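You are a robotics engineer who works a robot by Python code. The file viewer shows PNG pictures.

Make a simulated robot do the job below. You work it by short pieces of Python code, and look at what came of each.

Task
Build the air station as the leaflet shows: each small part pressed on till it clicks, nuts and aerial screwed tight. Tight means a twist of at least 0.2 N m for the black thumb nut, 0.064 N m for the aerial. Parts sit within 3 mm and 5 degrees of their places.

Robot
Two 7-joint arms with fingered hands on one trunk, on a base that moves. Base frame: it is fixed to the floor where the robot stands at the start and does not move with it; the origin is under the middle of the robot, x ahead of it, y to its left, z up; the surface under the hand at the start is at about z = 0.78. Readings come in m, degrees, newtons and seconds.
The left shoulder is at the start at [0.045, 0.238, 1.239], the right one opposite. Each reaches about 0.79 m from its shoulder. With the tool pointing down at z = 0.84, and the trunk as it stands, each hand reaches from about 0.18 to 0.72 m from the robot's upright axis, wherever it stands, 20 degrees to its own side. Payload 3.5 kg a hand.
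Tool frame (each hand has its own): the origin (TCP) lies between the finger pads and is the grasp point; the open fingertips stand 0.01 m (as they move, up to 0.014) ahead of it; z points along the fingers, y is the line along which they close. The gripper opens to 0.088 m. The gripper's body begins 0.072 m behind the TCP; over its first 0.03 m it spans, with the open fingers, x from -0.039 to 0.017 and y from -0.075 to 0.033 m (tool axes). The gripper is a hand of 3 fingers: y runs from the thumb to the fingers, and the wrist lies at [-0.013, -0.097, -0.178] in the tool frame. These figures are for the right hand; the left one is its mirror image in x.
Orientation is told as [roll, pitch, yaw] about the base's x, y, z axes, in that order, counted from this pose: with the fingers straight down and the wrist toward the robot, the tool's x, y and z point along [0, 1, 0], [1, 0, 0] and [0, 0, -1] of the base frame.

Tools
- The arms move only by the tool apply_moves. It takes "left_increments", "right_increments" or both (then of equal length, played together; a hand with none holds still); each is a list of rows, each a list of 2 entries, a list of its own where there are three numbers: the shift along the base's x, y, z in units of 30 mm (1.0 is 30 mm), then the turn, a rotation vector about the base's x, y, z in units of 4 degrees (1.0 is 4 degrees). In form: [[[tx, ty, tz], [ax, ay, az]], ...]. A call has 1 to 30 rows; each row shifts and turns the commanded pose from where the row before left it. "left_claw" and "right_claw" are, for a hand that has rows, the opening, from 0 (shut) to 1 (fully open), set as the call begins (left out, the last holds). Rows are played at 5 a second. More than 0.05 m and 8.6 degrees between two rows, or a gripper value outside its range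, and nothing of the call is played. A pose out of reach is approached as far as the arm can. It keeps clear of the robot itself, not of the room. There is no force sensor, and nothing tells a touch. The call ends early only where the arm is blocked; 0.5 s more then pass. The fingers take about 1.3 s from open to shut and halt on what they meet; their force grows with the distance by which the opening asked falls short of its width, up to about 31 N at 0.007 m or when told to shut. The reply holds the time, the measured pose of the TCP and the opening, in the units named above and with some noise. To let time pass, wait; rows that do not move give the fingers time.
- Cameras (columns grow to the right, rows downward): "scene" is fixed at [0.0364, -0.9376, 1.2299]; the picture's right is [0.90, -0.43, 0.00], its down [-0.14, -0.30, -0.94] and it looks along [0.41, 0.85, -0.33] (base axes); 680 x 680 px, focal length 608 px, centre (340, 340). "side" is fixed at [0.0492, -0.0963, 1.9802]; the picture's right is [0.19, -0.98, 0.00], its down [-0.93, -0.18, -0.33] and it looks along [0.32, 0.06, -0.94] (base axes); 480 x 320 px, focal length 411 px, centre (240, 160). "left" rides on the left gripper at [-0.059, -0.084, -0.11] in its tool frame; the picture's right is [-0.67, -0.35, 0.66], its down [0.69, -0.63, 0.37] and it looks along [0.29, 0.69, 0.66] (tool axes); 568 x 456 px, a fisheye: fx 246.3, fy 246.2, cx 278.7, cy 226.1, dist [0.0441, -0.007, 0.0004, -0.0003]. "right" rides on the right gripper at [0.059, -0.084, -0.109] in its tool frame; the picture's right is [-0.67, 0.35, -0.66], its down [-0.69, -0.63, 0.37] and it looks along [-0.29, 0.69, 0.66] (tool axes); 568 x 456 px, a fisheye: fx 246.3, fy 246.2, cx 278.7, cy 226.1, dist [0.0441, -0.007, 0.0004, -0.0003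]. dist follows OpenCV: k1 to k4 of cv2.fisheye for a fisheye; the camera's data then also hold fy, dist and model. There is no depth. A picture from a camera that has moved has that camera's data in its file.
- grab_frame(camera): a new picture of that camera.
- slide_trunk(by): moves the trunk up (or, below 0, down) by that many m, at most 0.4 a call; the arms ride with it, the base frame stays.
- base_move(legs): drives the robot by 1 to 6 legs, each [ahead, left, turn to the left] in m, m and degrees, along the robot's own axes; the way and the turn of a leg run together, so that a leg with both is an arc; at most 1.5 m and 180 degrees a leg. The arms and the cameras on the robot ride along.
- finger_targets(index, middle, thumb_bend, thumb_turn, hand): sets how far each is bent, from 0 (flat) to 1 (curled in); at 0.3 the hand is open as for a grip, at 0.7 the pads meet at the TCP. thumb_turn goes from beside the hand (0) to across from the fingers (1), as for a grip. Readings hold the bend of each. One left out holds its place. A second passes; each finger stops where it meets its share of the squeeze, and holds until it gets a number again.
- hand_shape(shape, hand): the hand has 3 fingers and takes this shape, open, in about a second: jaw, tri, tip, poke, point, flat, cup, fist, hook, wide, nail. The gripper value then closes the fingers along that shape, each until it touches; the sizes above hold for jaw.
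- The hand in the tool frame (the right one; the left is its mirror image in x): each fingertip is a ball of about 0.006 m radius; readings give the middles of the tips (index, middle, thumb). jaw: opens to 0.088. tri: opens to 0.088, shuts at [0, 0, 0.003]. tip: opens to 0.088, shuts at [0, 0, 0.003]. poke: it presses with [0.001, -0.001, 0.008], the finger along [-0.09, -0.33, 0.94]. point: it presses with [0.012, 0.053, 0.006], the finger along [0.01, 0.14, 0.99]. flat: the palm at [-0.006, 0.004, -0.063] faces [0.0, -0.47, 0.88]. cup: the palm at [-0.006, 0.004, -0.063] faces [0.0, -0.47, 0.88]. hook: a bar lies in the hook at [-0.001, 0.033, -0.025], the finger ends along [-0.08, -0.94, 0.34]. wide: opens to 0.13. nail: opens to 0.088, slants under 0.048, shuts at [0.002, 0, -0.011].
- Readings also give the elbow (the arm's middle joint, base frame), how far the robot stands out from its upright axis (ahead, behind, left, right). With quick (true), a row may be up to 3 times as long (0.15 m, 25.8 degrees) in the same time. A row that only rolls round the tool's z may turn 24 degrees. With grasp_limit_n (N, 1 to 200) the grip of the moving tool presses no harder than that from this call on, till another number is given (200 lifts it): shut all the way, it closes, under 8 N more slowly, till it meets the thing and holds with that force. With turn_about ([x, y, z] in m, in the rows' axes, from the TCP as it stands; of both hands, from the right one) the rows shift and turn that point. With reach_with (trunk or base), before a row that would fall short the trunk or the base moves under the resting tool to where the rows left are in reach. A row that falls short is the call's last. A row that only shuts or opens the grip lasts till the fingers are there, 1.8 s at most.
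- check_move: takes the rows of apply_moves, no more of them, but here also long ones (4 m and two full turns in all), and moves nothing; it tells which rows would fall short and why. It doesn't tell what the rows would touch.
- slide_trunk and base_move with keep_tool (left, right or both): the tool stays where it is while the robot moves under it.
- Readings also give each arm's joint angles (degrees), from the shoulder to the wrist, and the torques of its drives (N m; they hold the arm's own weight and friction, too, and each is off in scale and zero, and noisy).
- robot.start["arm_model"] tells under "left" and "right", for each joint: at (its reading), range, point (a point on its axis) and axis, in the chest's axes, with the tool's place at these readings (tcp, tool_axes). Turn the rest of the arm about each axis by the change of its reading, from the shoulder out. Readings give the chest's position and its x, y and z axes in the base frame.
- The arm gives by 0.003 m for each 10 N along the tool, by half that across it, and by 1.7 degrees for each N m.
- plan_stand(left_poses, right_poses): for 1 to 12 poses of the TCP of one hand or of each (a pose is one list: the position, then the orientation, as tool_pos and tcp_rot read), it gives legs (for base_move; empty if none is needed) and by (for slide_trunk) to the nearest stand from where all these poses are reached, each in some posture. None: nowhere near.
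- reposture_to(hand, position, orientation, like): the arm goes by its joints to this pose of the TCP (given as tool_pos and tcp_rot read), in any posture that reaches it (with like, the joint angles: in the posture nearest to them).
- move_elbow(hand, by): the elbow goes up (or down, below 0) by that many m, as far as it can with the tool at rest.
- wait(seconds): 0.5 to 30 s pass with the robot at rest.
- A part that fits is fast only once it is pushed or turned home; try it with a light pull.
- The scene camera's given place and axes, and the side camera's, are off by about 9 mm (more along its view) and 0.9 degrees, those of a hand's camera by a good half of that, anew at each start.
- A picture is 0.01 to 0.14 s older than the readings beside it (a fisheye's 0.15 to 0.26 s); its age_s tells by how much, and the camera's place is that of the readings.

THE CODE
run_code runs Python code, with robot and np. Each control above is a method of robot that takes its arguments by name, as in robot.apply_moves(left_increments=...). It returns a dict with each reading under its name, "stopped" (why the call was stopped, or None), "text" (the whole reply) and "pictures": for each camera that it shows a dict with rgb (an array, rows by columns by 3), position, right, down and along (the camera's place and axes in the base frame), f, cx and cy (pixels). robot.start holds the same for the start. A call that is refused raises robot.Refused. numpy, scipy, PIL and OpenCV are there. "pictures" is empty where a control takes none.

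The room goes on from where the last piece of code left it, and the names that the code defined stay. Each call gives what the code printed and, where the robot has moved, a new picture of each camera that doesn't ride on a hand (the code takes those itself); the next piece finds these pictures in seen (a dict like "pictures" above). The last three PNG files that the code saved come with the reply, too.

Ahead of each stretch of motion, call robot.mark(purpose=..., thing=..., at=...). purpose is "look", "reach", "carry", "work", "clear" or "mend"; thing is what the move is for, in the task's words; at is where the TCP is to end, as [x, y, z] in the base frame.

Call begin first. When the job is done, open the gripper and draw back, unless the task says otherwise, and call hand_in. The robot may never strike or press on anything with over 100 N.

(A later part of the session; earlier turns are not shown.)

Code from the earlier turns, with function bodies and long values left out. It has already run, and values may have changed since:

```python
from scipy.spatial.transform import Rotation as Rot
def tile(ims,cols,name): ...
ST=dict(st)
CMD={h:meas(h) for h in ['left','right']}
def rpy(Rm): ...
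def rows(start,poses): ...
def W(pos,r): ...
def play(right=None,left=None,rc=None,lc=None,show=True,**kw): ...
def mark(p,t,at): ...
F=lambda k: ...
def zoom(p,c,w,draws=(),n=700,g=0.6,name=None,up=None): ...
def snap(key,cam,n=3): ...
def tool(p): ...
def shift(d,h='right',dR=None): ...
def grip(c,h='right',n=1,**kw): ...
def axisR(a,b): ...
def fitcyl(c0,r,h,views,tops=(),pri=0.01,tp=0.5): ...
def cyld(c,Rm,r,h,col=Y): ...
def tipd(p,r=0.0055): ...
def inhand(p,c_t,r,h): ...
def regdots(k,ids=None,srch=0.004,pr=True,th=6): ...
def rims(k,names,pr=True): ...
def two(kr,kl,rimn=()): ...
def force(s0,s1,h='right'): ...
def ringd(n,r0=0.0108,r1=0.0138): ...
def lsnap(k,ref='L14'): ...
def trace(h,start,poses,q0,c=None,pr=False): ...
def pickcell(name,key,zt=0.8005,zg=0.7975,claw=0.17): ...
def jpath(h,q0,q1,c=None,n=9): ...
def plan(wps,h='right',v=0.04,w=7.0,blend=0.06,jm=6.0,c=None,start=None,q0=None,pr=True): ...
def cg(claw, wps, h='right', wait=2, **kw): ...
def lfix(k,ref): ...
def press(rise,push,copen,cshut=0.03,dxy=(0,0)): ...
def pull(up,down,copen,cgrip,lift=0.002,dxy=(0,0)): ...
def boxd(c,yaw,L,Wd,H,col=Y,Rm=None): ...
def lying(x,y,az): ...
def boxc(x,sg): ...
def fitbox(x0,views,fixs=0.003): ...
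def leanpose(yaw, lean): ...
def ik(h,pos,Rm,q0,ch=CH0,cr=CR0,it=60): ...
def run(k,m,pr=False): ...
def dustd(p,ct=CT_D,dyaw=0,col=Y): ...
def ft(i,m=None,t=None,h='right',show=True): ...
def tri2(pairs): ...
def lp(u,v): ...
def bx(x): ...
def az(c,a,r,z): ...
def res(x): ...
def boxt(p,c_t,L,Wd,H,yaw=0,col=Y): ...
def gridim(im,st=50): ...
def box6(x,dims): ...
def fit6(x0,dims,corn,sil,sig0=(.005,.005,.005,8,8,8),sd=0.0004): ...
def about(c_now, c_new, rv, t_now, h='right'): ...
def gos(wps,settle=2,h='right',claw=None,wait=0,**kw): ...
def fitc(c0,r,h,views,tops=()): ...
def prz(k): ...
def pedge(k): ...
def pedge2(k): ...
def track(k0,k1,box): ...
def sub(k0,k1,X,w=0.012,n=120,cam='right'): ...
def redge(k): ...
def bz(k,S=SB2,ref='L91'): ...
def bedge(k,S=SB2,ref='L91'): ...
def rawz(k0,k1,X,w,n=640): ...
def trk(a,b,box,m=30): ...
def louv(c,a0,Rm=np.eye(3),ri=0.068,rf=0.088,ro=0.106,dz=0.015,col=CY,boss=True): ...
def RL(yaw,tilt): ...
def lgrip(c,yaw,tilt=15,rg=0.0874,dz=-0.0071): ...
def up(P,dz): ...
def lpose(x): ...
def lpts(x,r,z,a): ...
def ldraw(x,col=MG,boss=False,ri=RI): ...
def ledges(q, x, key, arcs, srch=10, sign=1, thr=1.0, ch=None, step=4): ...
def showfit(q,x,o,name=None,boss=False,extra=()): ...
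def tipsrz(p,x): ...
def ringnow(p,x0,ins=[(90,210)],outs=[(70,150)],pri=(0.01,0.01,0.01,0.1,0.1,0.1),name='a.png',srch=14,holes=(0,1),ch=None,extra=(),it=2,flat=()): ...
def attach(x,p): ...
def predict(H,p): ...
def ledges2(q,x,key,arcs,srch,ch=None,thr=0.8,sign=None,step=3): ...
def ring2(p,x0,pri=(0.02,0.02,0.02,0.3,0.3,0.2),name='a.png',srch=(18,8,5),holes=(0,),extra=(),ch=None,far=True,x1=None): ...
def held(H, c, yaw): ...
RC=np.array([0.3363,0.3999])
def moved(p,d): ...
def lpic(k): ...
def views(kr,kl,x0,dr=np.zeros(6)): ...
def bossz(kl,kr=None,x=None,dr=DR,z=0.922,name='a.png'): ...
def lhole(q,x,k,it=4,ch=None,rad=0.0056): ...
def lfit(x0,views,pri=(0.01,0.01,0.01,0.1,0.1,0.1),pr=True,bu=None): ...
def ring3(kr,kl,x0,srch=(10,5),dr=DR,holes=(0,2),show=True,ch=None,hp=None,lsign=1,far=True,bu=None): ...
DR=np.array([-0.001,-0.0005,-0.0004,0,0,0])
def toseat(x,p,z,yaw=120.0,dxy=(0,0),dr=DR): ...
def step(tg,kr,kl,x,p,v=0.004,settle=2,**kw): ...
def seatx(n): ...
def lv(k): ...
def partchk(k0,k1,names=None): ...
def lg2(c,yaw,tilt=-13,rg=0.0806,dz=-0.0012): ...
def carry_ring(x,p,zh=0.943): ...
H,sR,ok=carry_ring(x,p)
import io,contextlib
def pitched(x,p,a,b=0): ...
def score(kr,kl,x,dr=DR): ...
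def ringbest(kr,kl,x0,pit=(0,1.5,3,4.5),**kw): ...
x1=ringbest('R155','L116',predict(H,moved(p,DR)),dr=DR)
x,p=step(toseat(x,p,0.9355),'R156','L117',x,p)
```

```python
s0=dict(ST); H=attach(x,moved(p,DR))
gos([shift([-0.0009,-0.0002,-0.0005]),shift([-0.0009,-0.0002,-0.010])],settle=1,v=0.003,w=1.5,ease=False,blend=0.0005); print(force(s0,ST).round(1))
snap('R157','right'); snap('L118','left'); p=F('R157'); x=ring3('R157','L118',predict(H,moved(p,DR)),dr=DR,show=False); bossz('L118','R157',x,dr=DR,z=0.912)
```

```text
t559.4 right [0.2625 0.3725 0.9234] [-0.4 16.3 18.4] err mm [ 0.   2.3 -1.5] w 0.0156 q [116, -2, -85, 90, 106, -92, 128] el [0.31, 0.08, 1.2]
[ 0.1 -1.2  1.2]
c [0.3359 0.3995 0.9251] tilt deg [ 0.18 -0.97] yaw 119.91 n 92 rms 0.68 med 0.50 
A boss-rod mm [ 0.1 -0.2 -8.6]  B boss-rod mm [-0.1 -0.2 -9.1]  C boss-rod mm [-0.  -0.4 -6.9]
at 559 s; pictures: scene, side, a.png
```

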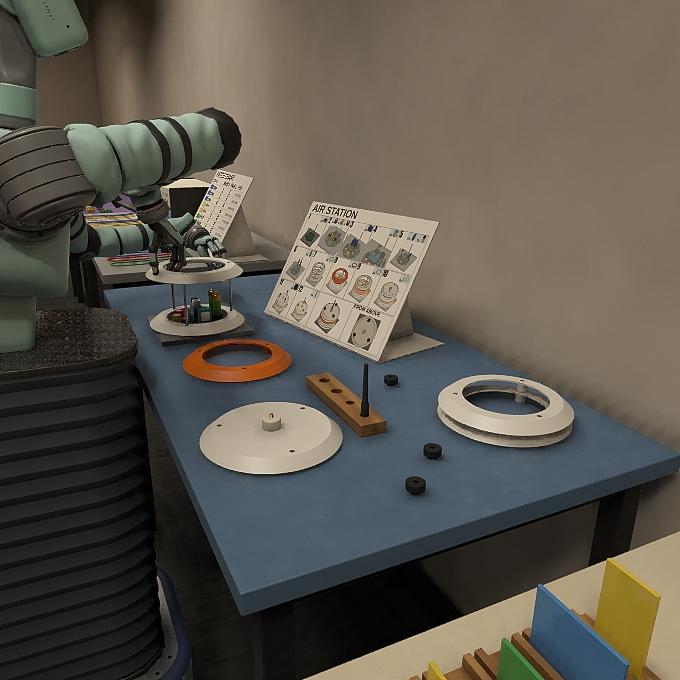

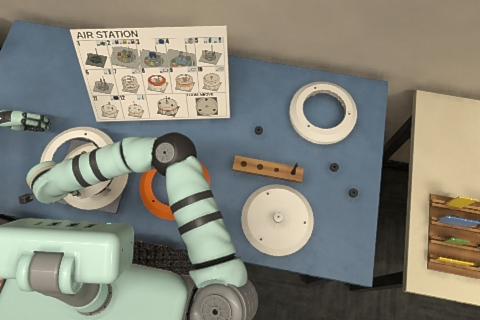

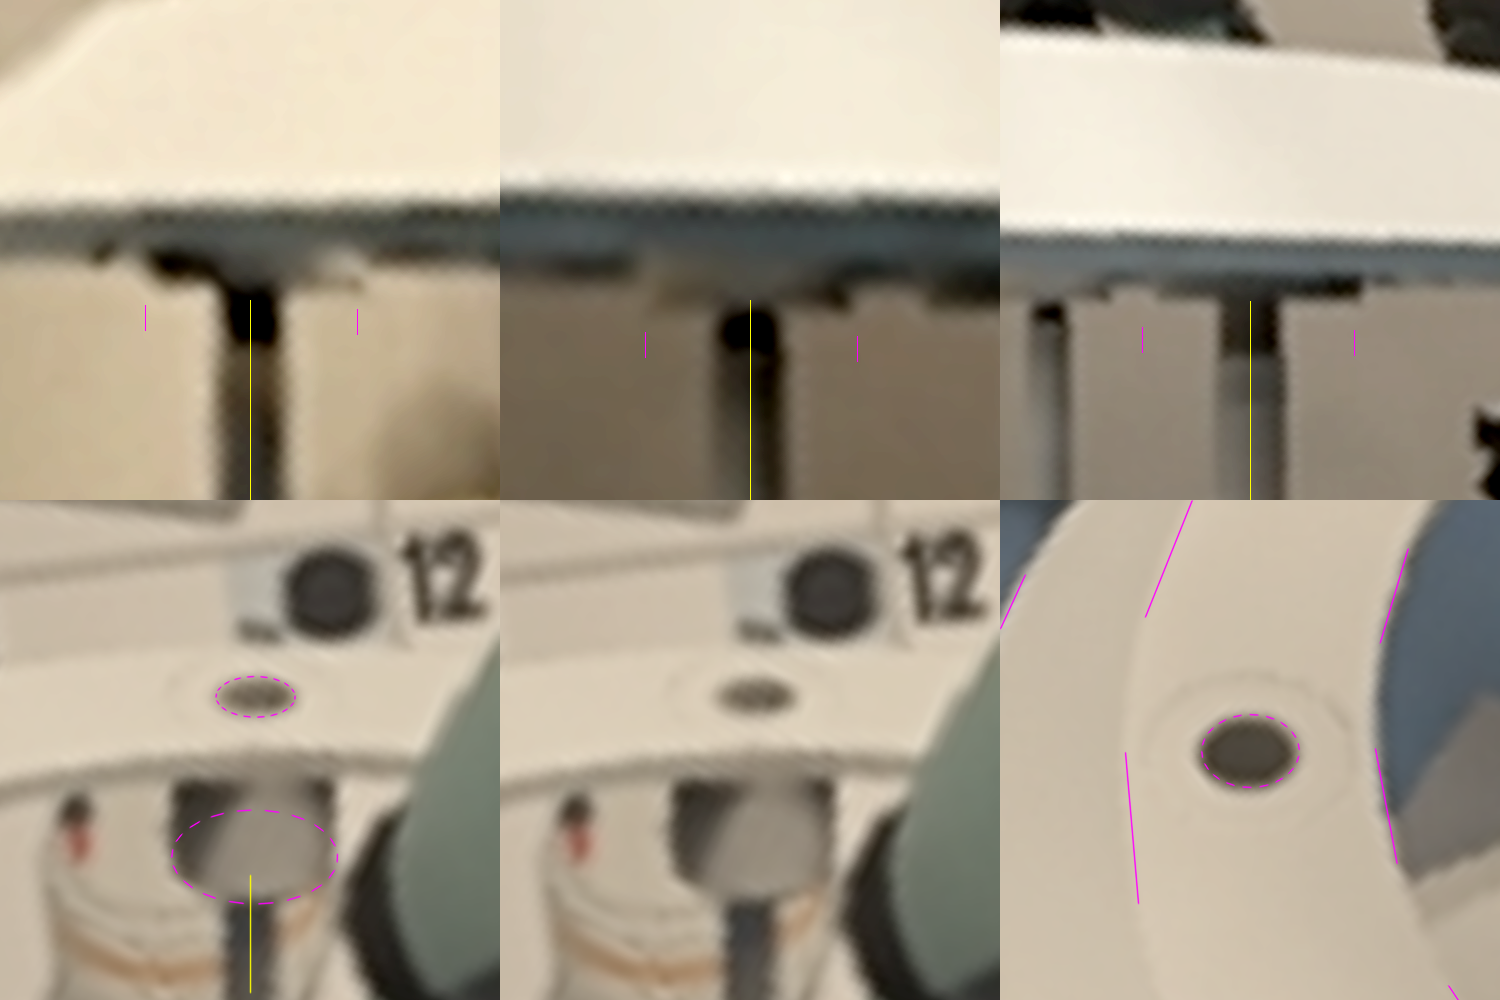

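```python
tg=toseat(x,p,0.872,dxy=(0,0.0005)); print(tg[0]-CMD['right'][0], rpy(tg[1]))
tg=(tg[0]-np.array([0,0.0023,-0.0015])*0, tg[1])
print(CMD['right'][0], tool(p)[0])
```

```text
[ 0.0004  0.0008 -0.0517] [-0.2037 17.344  18.8695]
[0.2625 0.3702 0.9249] [0.2625 0.3724 0.9235]
at 559 s; pictures: none, as the robot has not moved
```

```python
mark('carry','white louvre',tg[0])
x,p=step(tg,'R158','L119',x,p,v=0.008,settle=1)
zoom(moved(p,DR),0.5*x[:3]+0.5*tool(p)[0],0.28,ldraw(x),n=1000,g=0.8,name='a.png');
```

```text
t561.2 right [0.2625 0.3736 0.8734] [-0.2 17.3 18.4] err mm [-0.4  2.6  0.2] w 0.0155 q [111, -5, -89, 87, 100, -88, 127] el [0.3, 0.09, 1.16]
force [1.2 0.6 0.7]
c [0.3362 0.4006 0.8752] tilt deg [ 0.79 -0.45] yaw 119.78 n 78 rms 0.90 med 0.26 
A boss-rod mm [  0.3   1.1 -57.5]  B boss-rod mm [ -0.2   1.1 -59.4]  C boss-rod mm [  0.    0.7 -57.5]
at 561 s; pictures: scene, side, a.png
```

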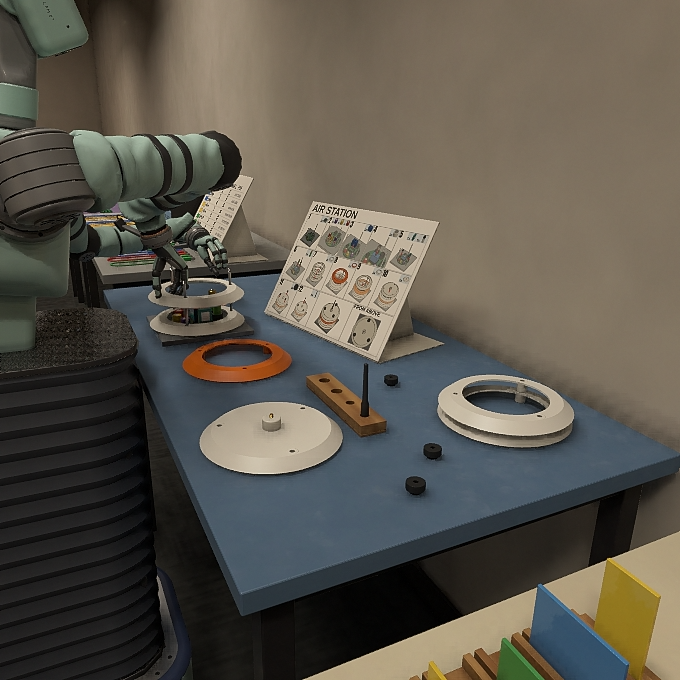

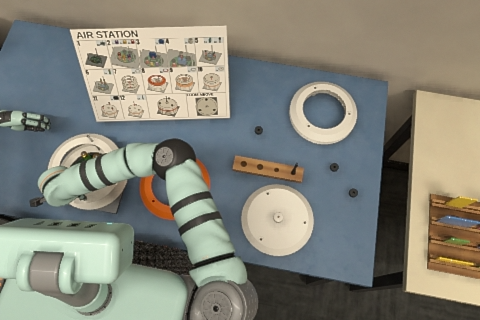

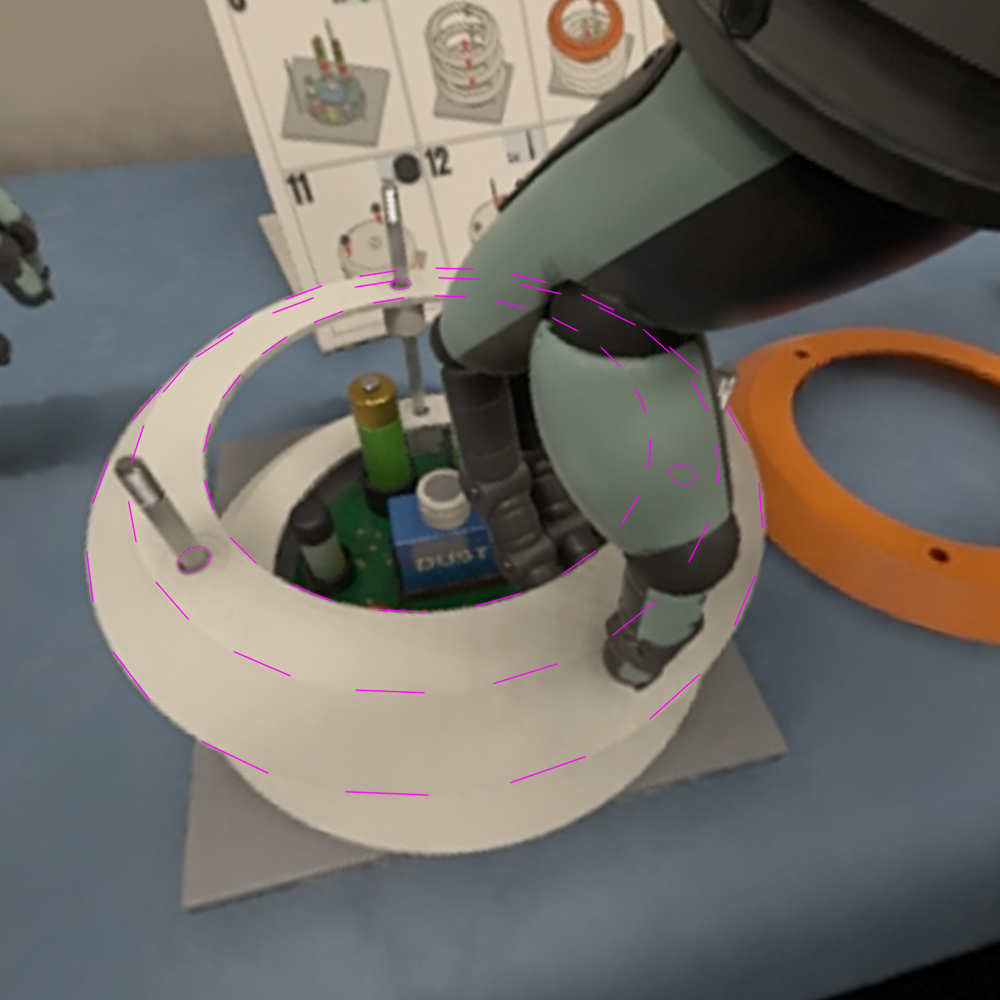

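```python
tg=toseat(x,p,0.8305,dxy=(0,0.0))
print(tg[0],rpy(tg[1])); t,Rm=tool(p); dt=tg[0]-CMD['right'][0]
print([k for k in ST.keys() if k.startswith('right')])
for yy in (0.0137,0.0227):
    for xx in (0.005,-0.009):
        X=t+dt+tg[1]@np.array([xx,yy,0.003]); print(yy,X.round(4),{n:round(float(np.linalg.norm((X-np.array(c))[:2])),4) for n,c in {'yel':(0.290,0.40,0.8175),'pur':(0.301,0.367,0.8165)}.items()})
```

```text
[0.2631 0.37   0.8295] [-0.8336 18.0255 18.8984]
['right_tool_pos', 'right_tcp_rot', 'right_gripper_width', 'right_shape', 'right_bend', 'right_fingertips', 'right_joint angles', 'right_joint torques', 'right_elbow', "right joints allow a turn about the tool's z of", 'right hand out of reach, approached as far as the arm can']
0.0137 [0.2728 0.3813 0.8225] {'yel': 0.0254, 'pur': 0.0316}
0.0137 [0.2774 0.3681 0.8227] {'yel': 0.0343, 'pur': 0.0236}
0.0227 [0.2809 0.3841 0.8197] {'yel': 0.0183, 'pur': 0.0264}
0.0227 [0.2855 0.3709 0.8199] {'yel': 0.0295, 'pur': 0.016}
at 561 s; pictures: none, as the robot has not moved
```

```python
tg=toseat(x,p,0.8318,dxy=(0,0.0))
x,p=step(tg,'R159','L120',x,p,v=0.007,settle=1)
zoom(moved(p,DR),0.5*x[:3]+0.5*tool(p)[0],0.28,ldraw(x),n=1000,g=0.8,name='a.png');
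zoom(lpic('L120'),np.array([*RC,0.85]),0.26,ldraw(seatx(2)),n=1000,g=0.8,name='b.png');
```

```text
t562.9 right [0.2633 0.3721 0.8284] [-0.8 18.  18.8] err mm [ 0.2  2.1 -2.4] w 0.015 q [106, -8, -94, 84, 95, -85, 125] el [0.3, 0.09, 1.13]
force [ 0.1  1.6 -0.2]
c [0.3363 0.3993 0.83  ] tilt deg [ 0.8  -0.17] yaw 120.45 n 91 rms 0.65 med 0.23 
A boss-rod mm [  -0.5   -0.7 -102.5]  B boss-rod mm [   0.6   -0.7 -104.3]  C boss-rod mm [   0.     0.2 -103. ]
at 563 s; pictures: scene, side, a.png, b.png
```

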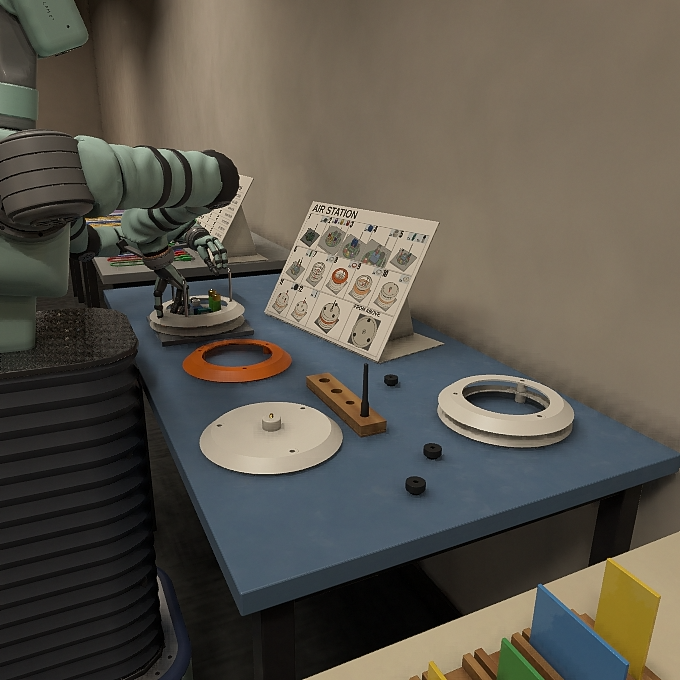

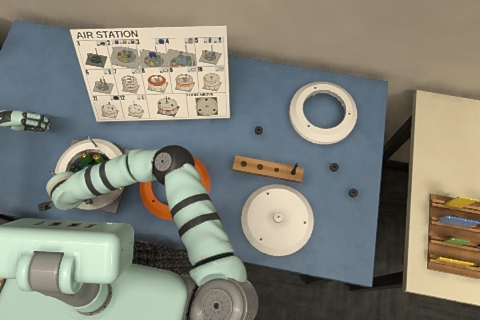

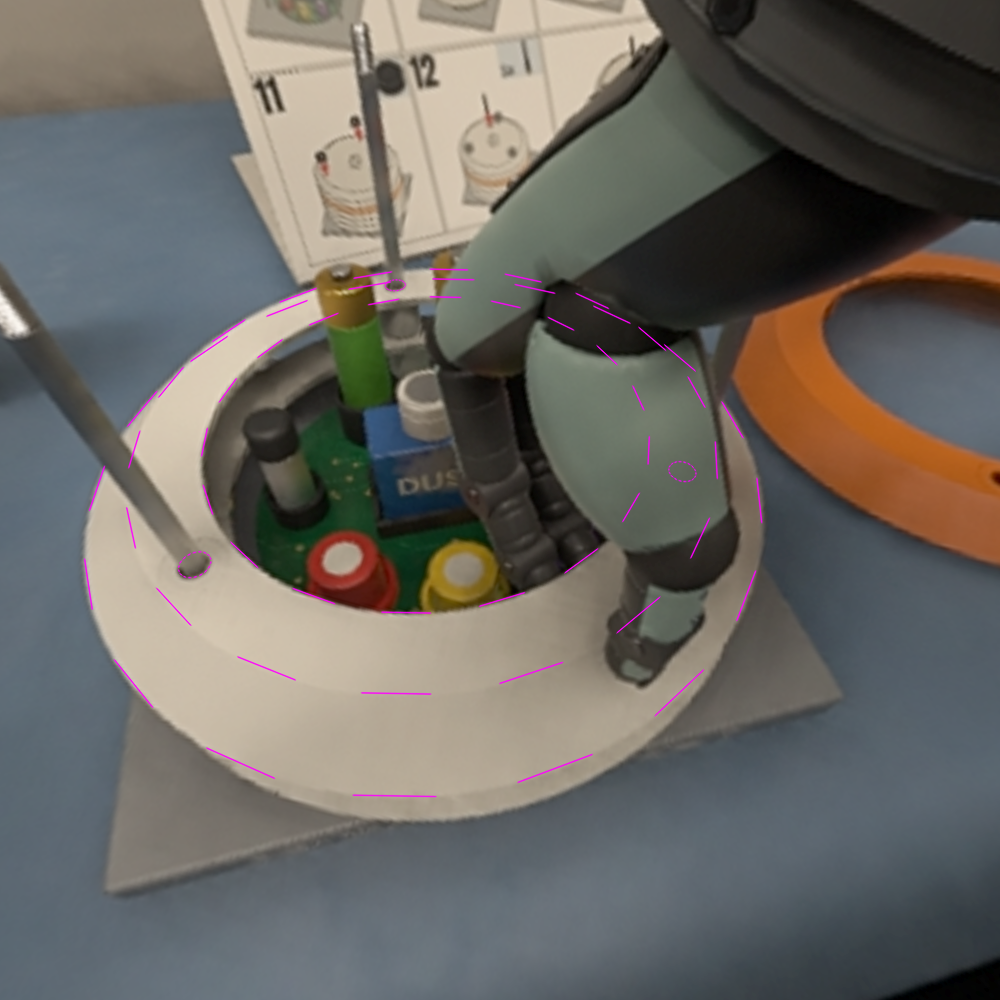

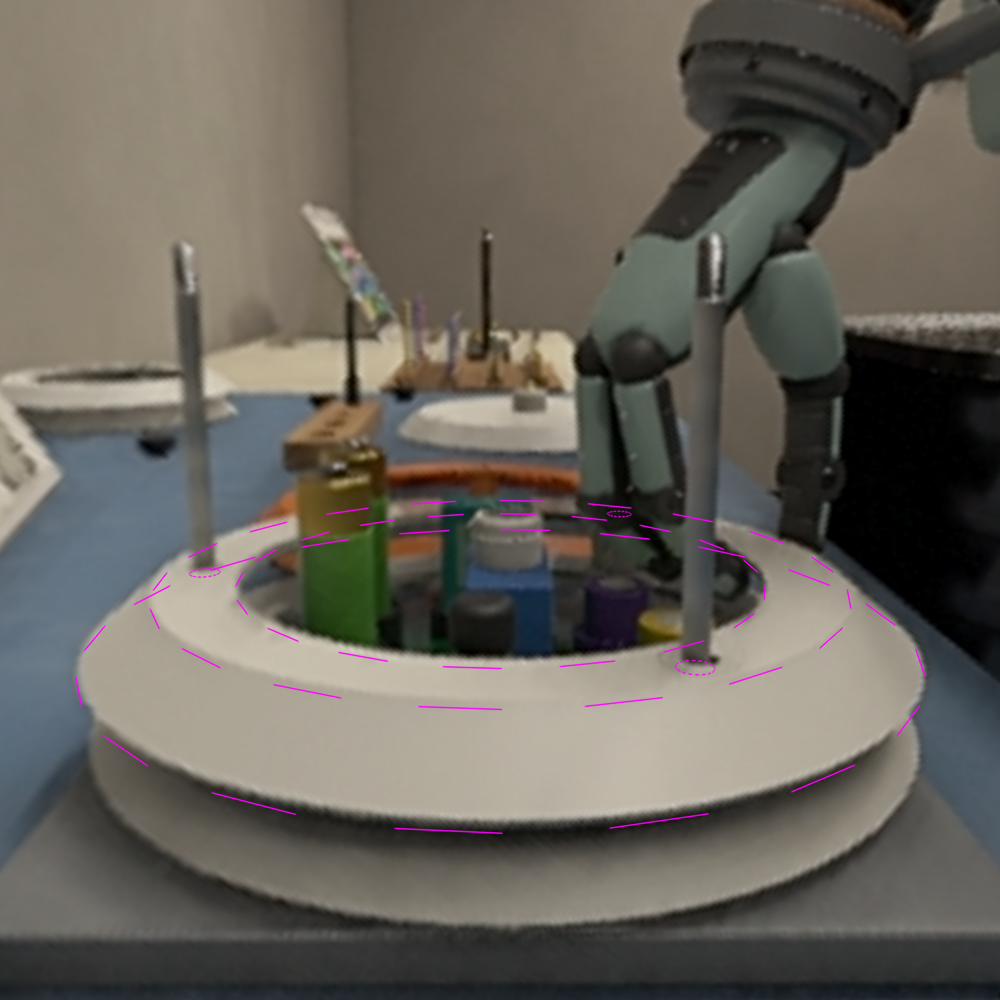

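```python
mark('clear','white louvre',CMD['right'][0]+[0,0,0.11])
play(right=[shift([0,0,0.001]),shift([0,0,0.0025]),shift([0,0,0.0035])],rc=0.34,grasp_limit_n=200,show=False)
gos([shift([0.001,0,0.028])],settle=1,claw=0.42,v=0.008,ease=False)
snap('R160','right'); snap('L121','left'); p=F('R160'); x=ring3('R160','L121',seatx(2),dr=DR,show=False)
zoom(lpic('L121'),np.array([*RC,0.85]),0.26,ldraw(seatx(2)),n=1000,g=0.8,name='b.png');
```

```text
t565.0 right [0.2652 0.3715 0.8609] [-0.8 17.8 18.7] err mm [ 1.1  1.5 -1.4] w 0.0347 q [109, -6, -90, 86, 99, -87, 125] el [0.31, 0.09, 1.16]
c [0.3375 0.4004 0.8315] tilt deg [ 0.07 -0.3 ] yaw 120.25 n 114 rms 1.59 med 0.80 
A boss-rod mm [   1.     0.3 -101.9]  B boss-rod mm [   1.6    0.3 -102.1]  C boss-rod mm [   1.3    0.8 -101.4]
at 565 s; pictures: scene, side, b.png
```

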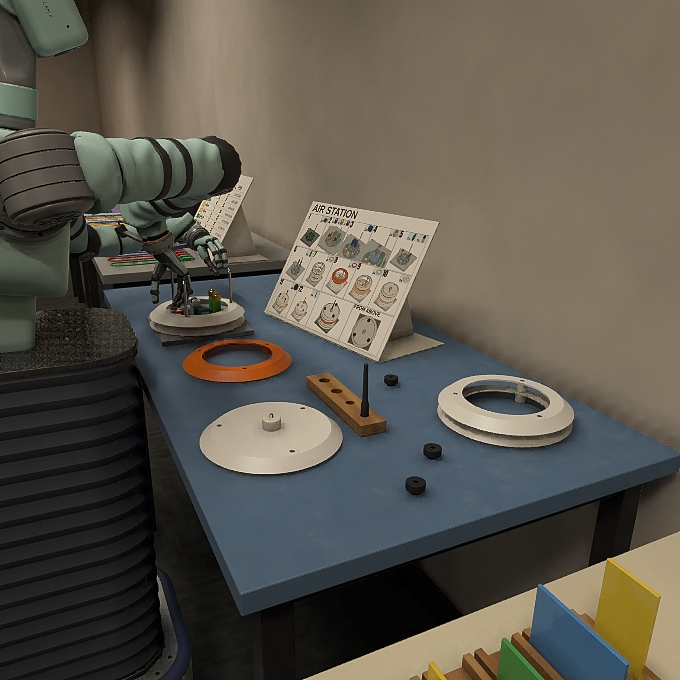

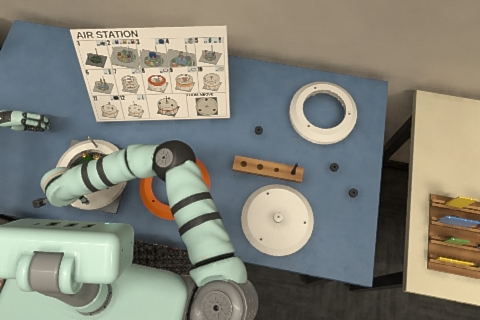

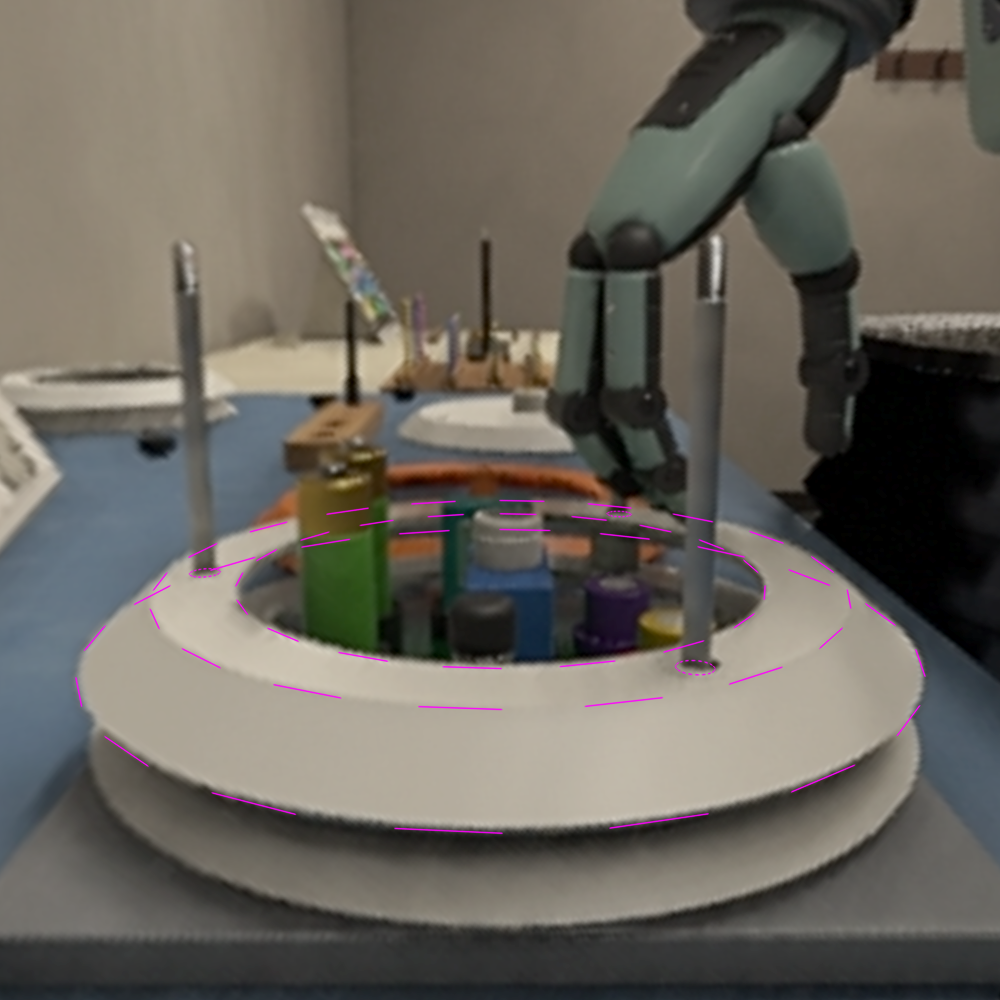

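```python
partchk('L109','L121',names=['bat_b1','cap','radio','pur','rodC'])
xs=np.array([0.6726,-0.2505,0.818,0,0,np.radians(29)])
G=lg2(xs[:3],29-100); err=np.array([0.0002,0.0016,-0.0016]); Gc=(G[0]-err,G[1])
wR=[shift([0,0,0.078]),W((0.36,0.24,0.955),(0,8,15)),W((0.50,-0.02,0.94),(0,8,-25)),up(Gc,0.07),up(Gc,0.025)]
sR=plan(wR,v=0.045,w=7,blend=0.04); t=robot.check_move(right_increments=rows(CMD['right'],wR))['text'][:160]; print(t)
if t.startswith('every'):
    mark('reach','white louvre',G[0])
    play(right=sR+[sR[-1]]*2,rc=0.42); snap('R161','right'); p=F('R161'); x=ring2(p,xs)
```

```text
bat_b1 (-5, 3, 0.92); cap (2, 4, 0.89); radio (-1, 0, 0.98); pur (-25, 4, 0.81); 
rows 30 q2 max 61 q range [88, -6, -97, 34, 94, -92, 115] [116, 61, -84, 118, 110, -84, 131] end [88, 38, -95, 34, 108, -84, 115] ikerr 0.0001 elbow z min 1.11 end el [ 0.34 -0.16  1.11]
every row is in reach
right fingertips at the last pose, as now bent (base frame): [[0.659, -0.193, 0.832], [0.645, -0.198, 0.833], [0.639, -0.15, 0.844]]
t571.8 right [ 0.6467 -0.1735  0.8408] [ -0.1  12.7 -71.2] err mm [-0.4  2.1 -2.6] w 0.0347 q [87, 38, -94, 35, 106, -85, 116] el [0.34, -0.16, 1.12]
c [ 0.6719 -0.2496  0.8174] tilt deg [-0.37 -0.17] yaw 28.87 n 92 rms 0.31 med 0.16 
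tips r,z,az [[58.0, 14.5, 75.2], [57.7, 16.2, 89.8], [104.9, 26.9, 79.9]]
at 572 s; pictures: scene, side, a.png
```

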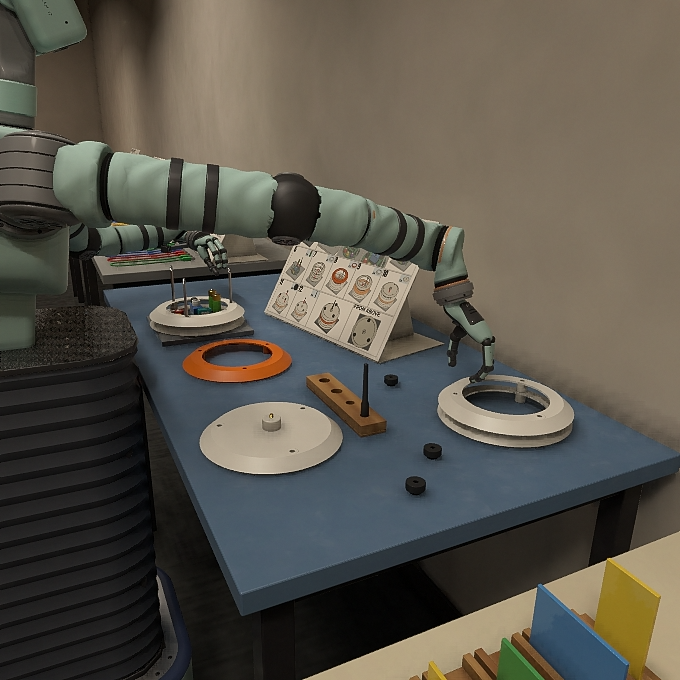

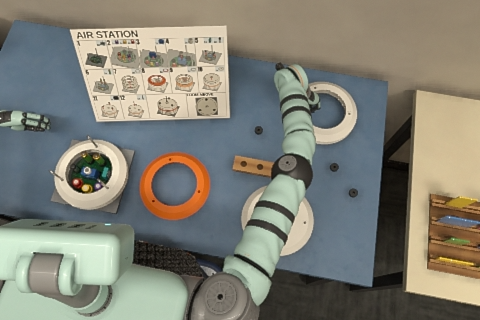

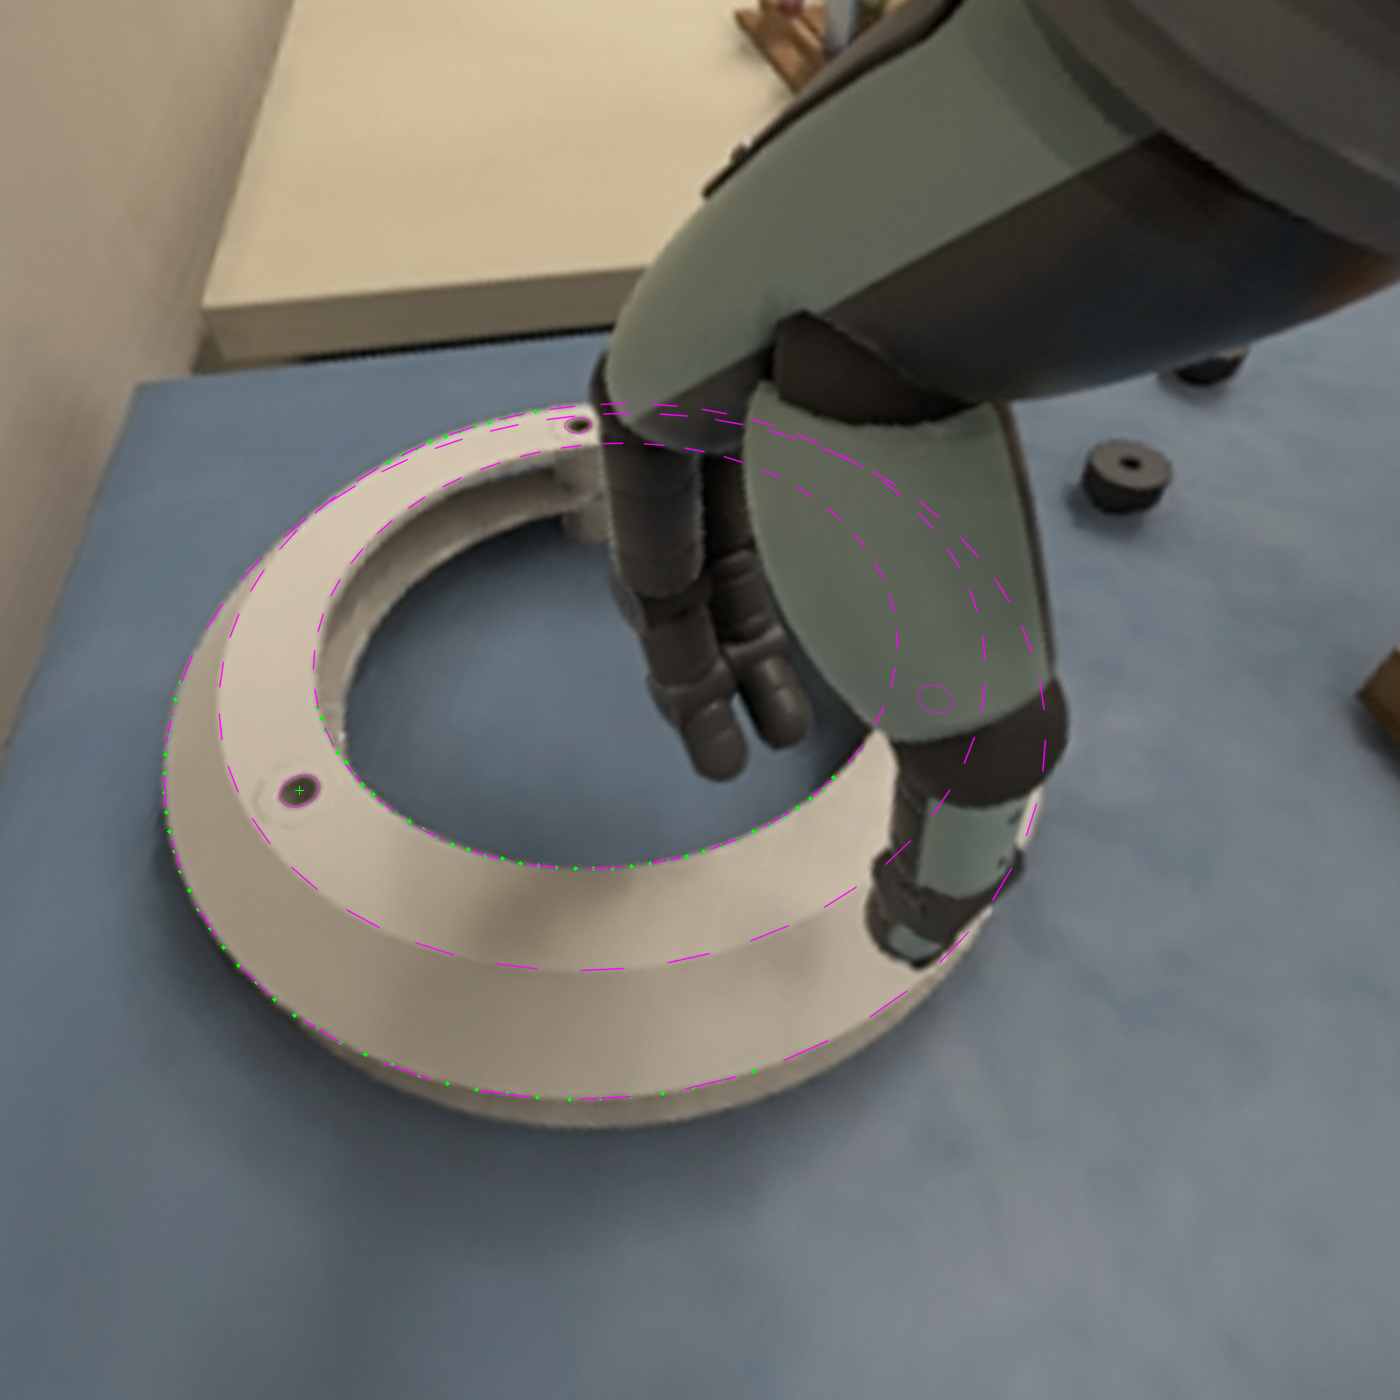

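```python
G=lg2(x[:3],np.degrees(x[5])-100); t=tool(p)[0]; print(G[0]-t)
d=G[0]-t; d[2]=-0.0250
gos([shift(d)],settle=2,v=0.009,ease=False); snap('R162','right'); p=F('R162'); x=ring2(p,x)
snap('L122','left'); a,b=partchk('L109','L122',names=['bat_b1','cap','radio','pur','rodC','probe'])
tile([zoom(lpic(k),np.array([*RC,0.835]),0.13,(),n=750,g=0.7)['im'] for k in ('L109','L122')],2,'b.png')
```

```text
[ 0.0004  0.0006 -0.0247]
t573.6 right [ 0.6467 -0.1733  0.8158] [  0.   12.7 -71.2] err mm [-0.8  1.6 -2.6] w 0.0347 q [85, 35, -95, 31, 106, -82, 114] el [0.34, -0.15, 1.1]
c [ 0.6714 -0.2504  0.8187] tilt deg [-0.28 -0.13] yaw 28.90 n 92 rms 0.42 med 0.23 
tips r,z,az [[59.1, -11.1, 74.0], [58.4, -9.4, 88.3], [105.8, 1.2, 79.2]]
probe (4, -1, 0.94); bat_b1 (-4, 3, 0.89); cap (2, 1, 0.97); radio (0, 0, 0.96); pur (-13, 4, 0.85);
at 574 s; pictures: scene, side, a.png, b.png
```

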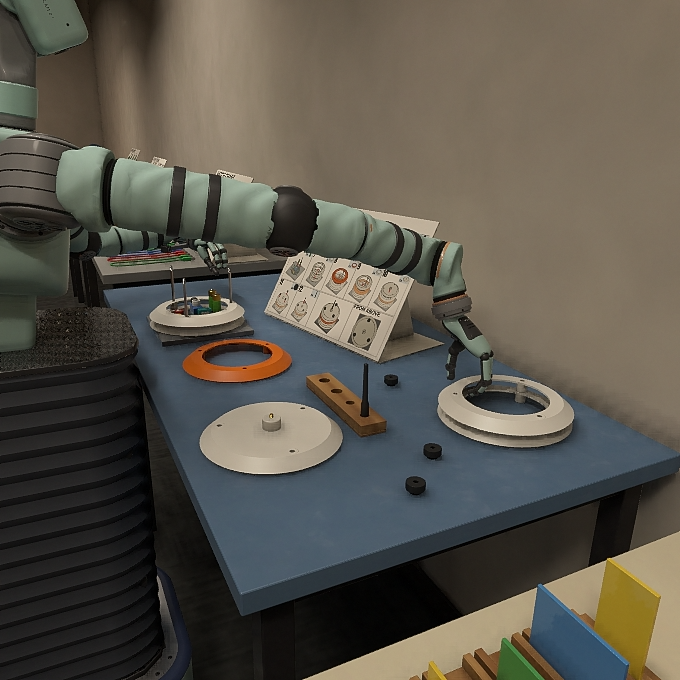

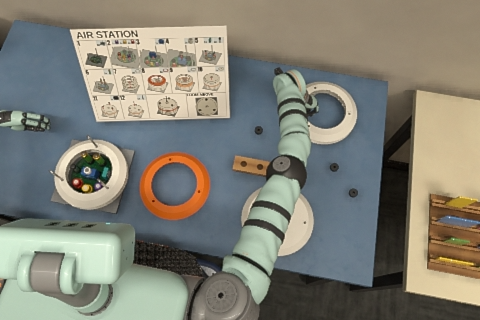

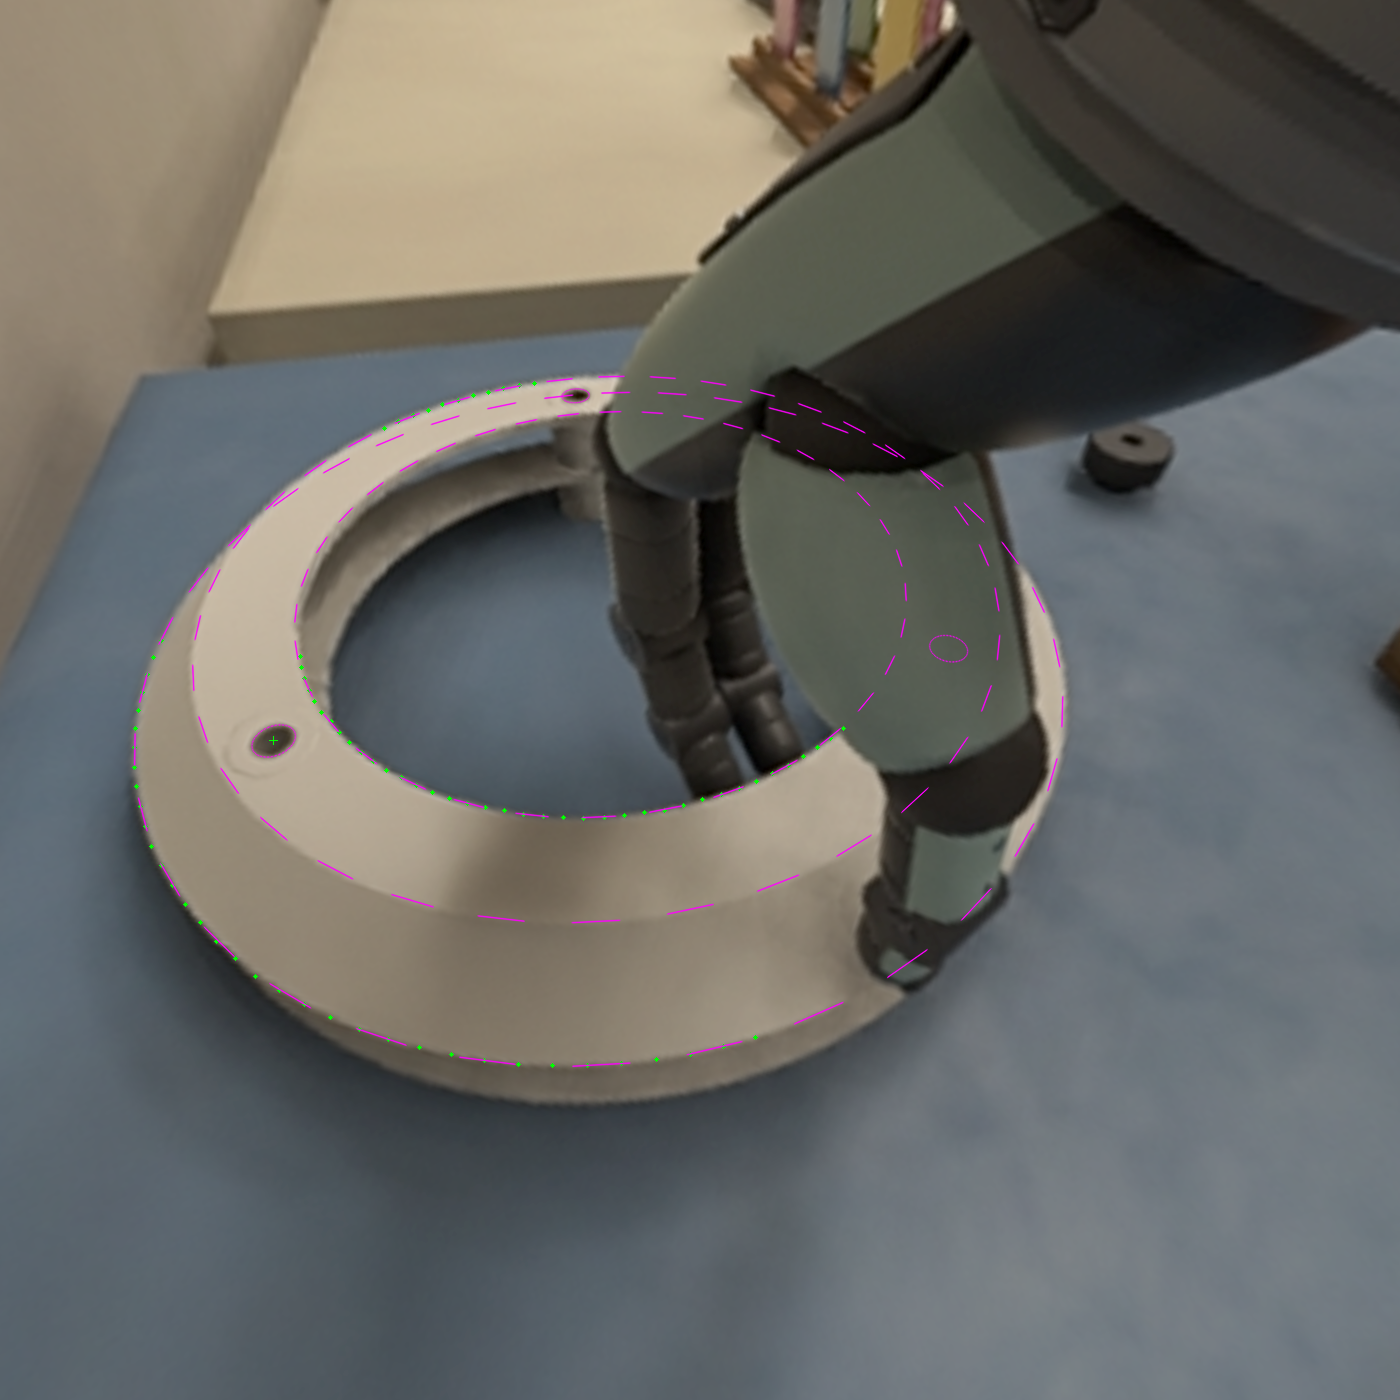

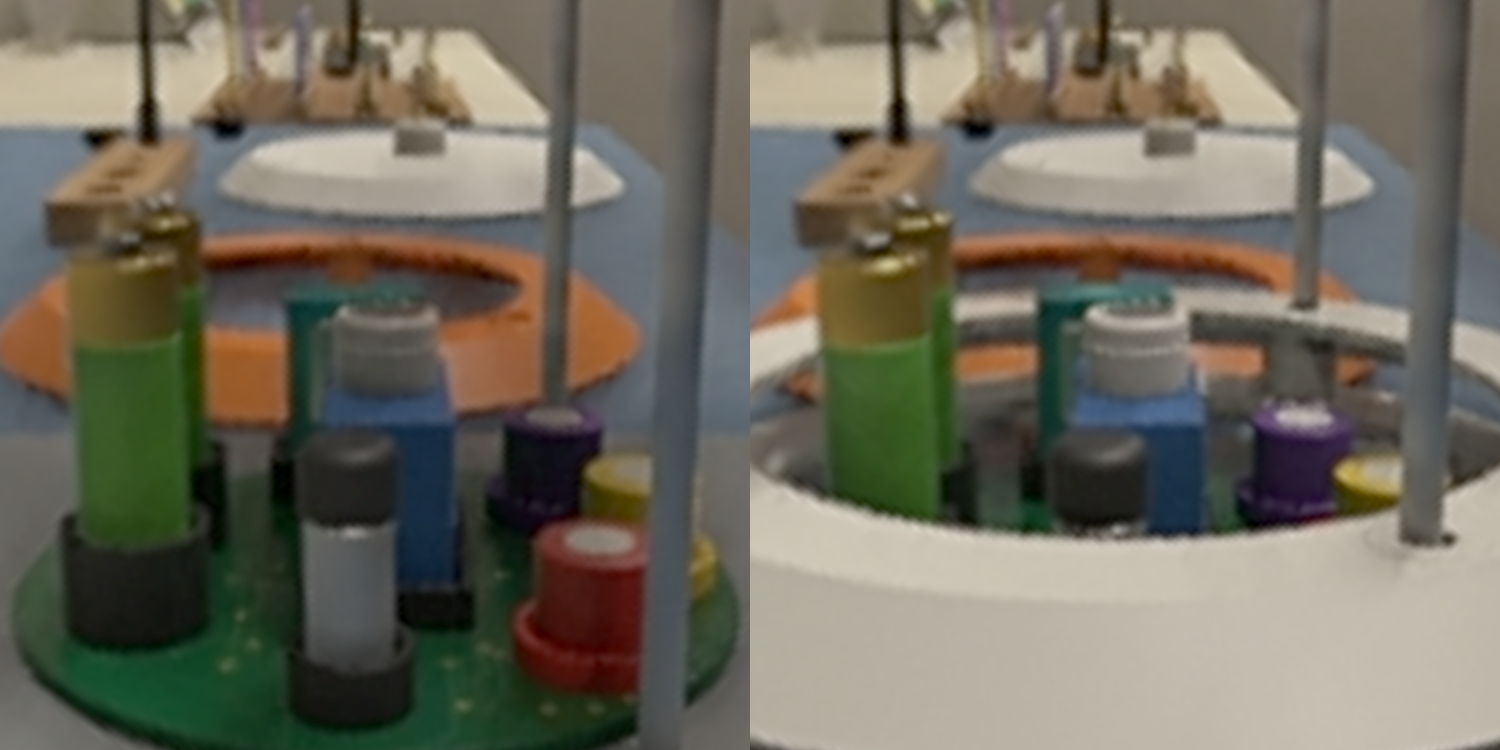

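```python
grip(0.0,grasp_limit_n=3.5)
mark('carry','white louvre',(0.262,0.372,0.944))
gos([shift([0,0,0.013])],settle=2,v=0.006,ease=False)
snap('R163','right'); p=F('R163'); x0=x.copy(); x0[2]+=0.012; x=ring2(p,x0,srch=(25,14,8,5))
```

```text
t574.9 right [ 0.6467 -0.1733  0.8157] [ -0.1  12.8 -71.2] err mm [-0.8  1.6 -2.7] w 0.0189 q [85, 35, -95, 31, 106, -82, 114] el [0.34, -0.15, 1.1]
t576.0 right [ 0.6466 -0.173   0.8305] [  0.   12.8 -71.2] err mm [-0.9  1.9 -0.9] w 0.0173 q [87, 37, -95, 34, 106, -84, 116] el [0.34, -0.16, 1.11]
c [ 0.6738 -0.2489  0.8308] tilt deg [-0.35  1.51] yaw 30.81 n 92 rms 0.42 med 0.25 
tips r,z,az [[67.4, -7.2, 74.1], [69.2, -7.0, 86.3], [96.3, 1.3, 79.1]]
at 576 s; pictures: scene, side, a.png
```

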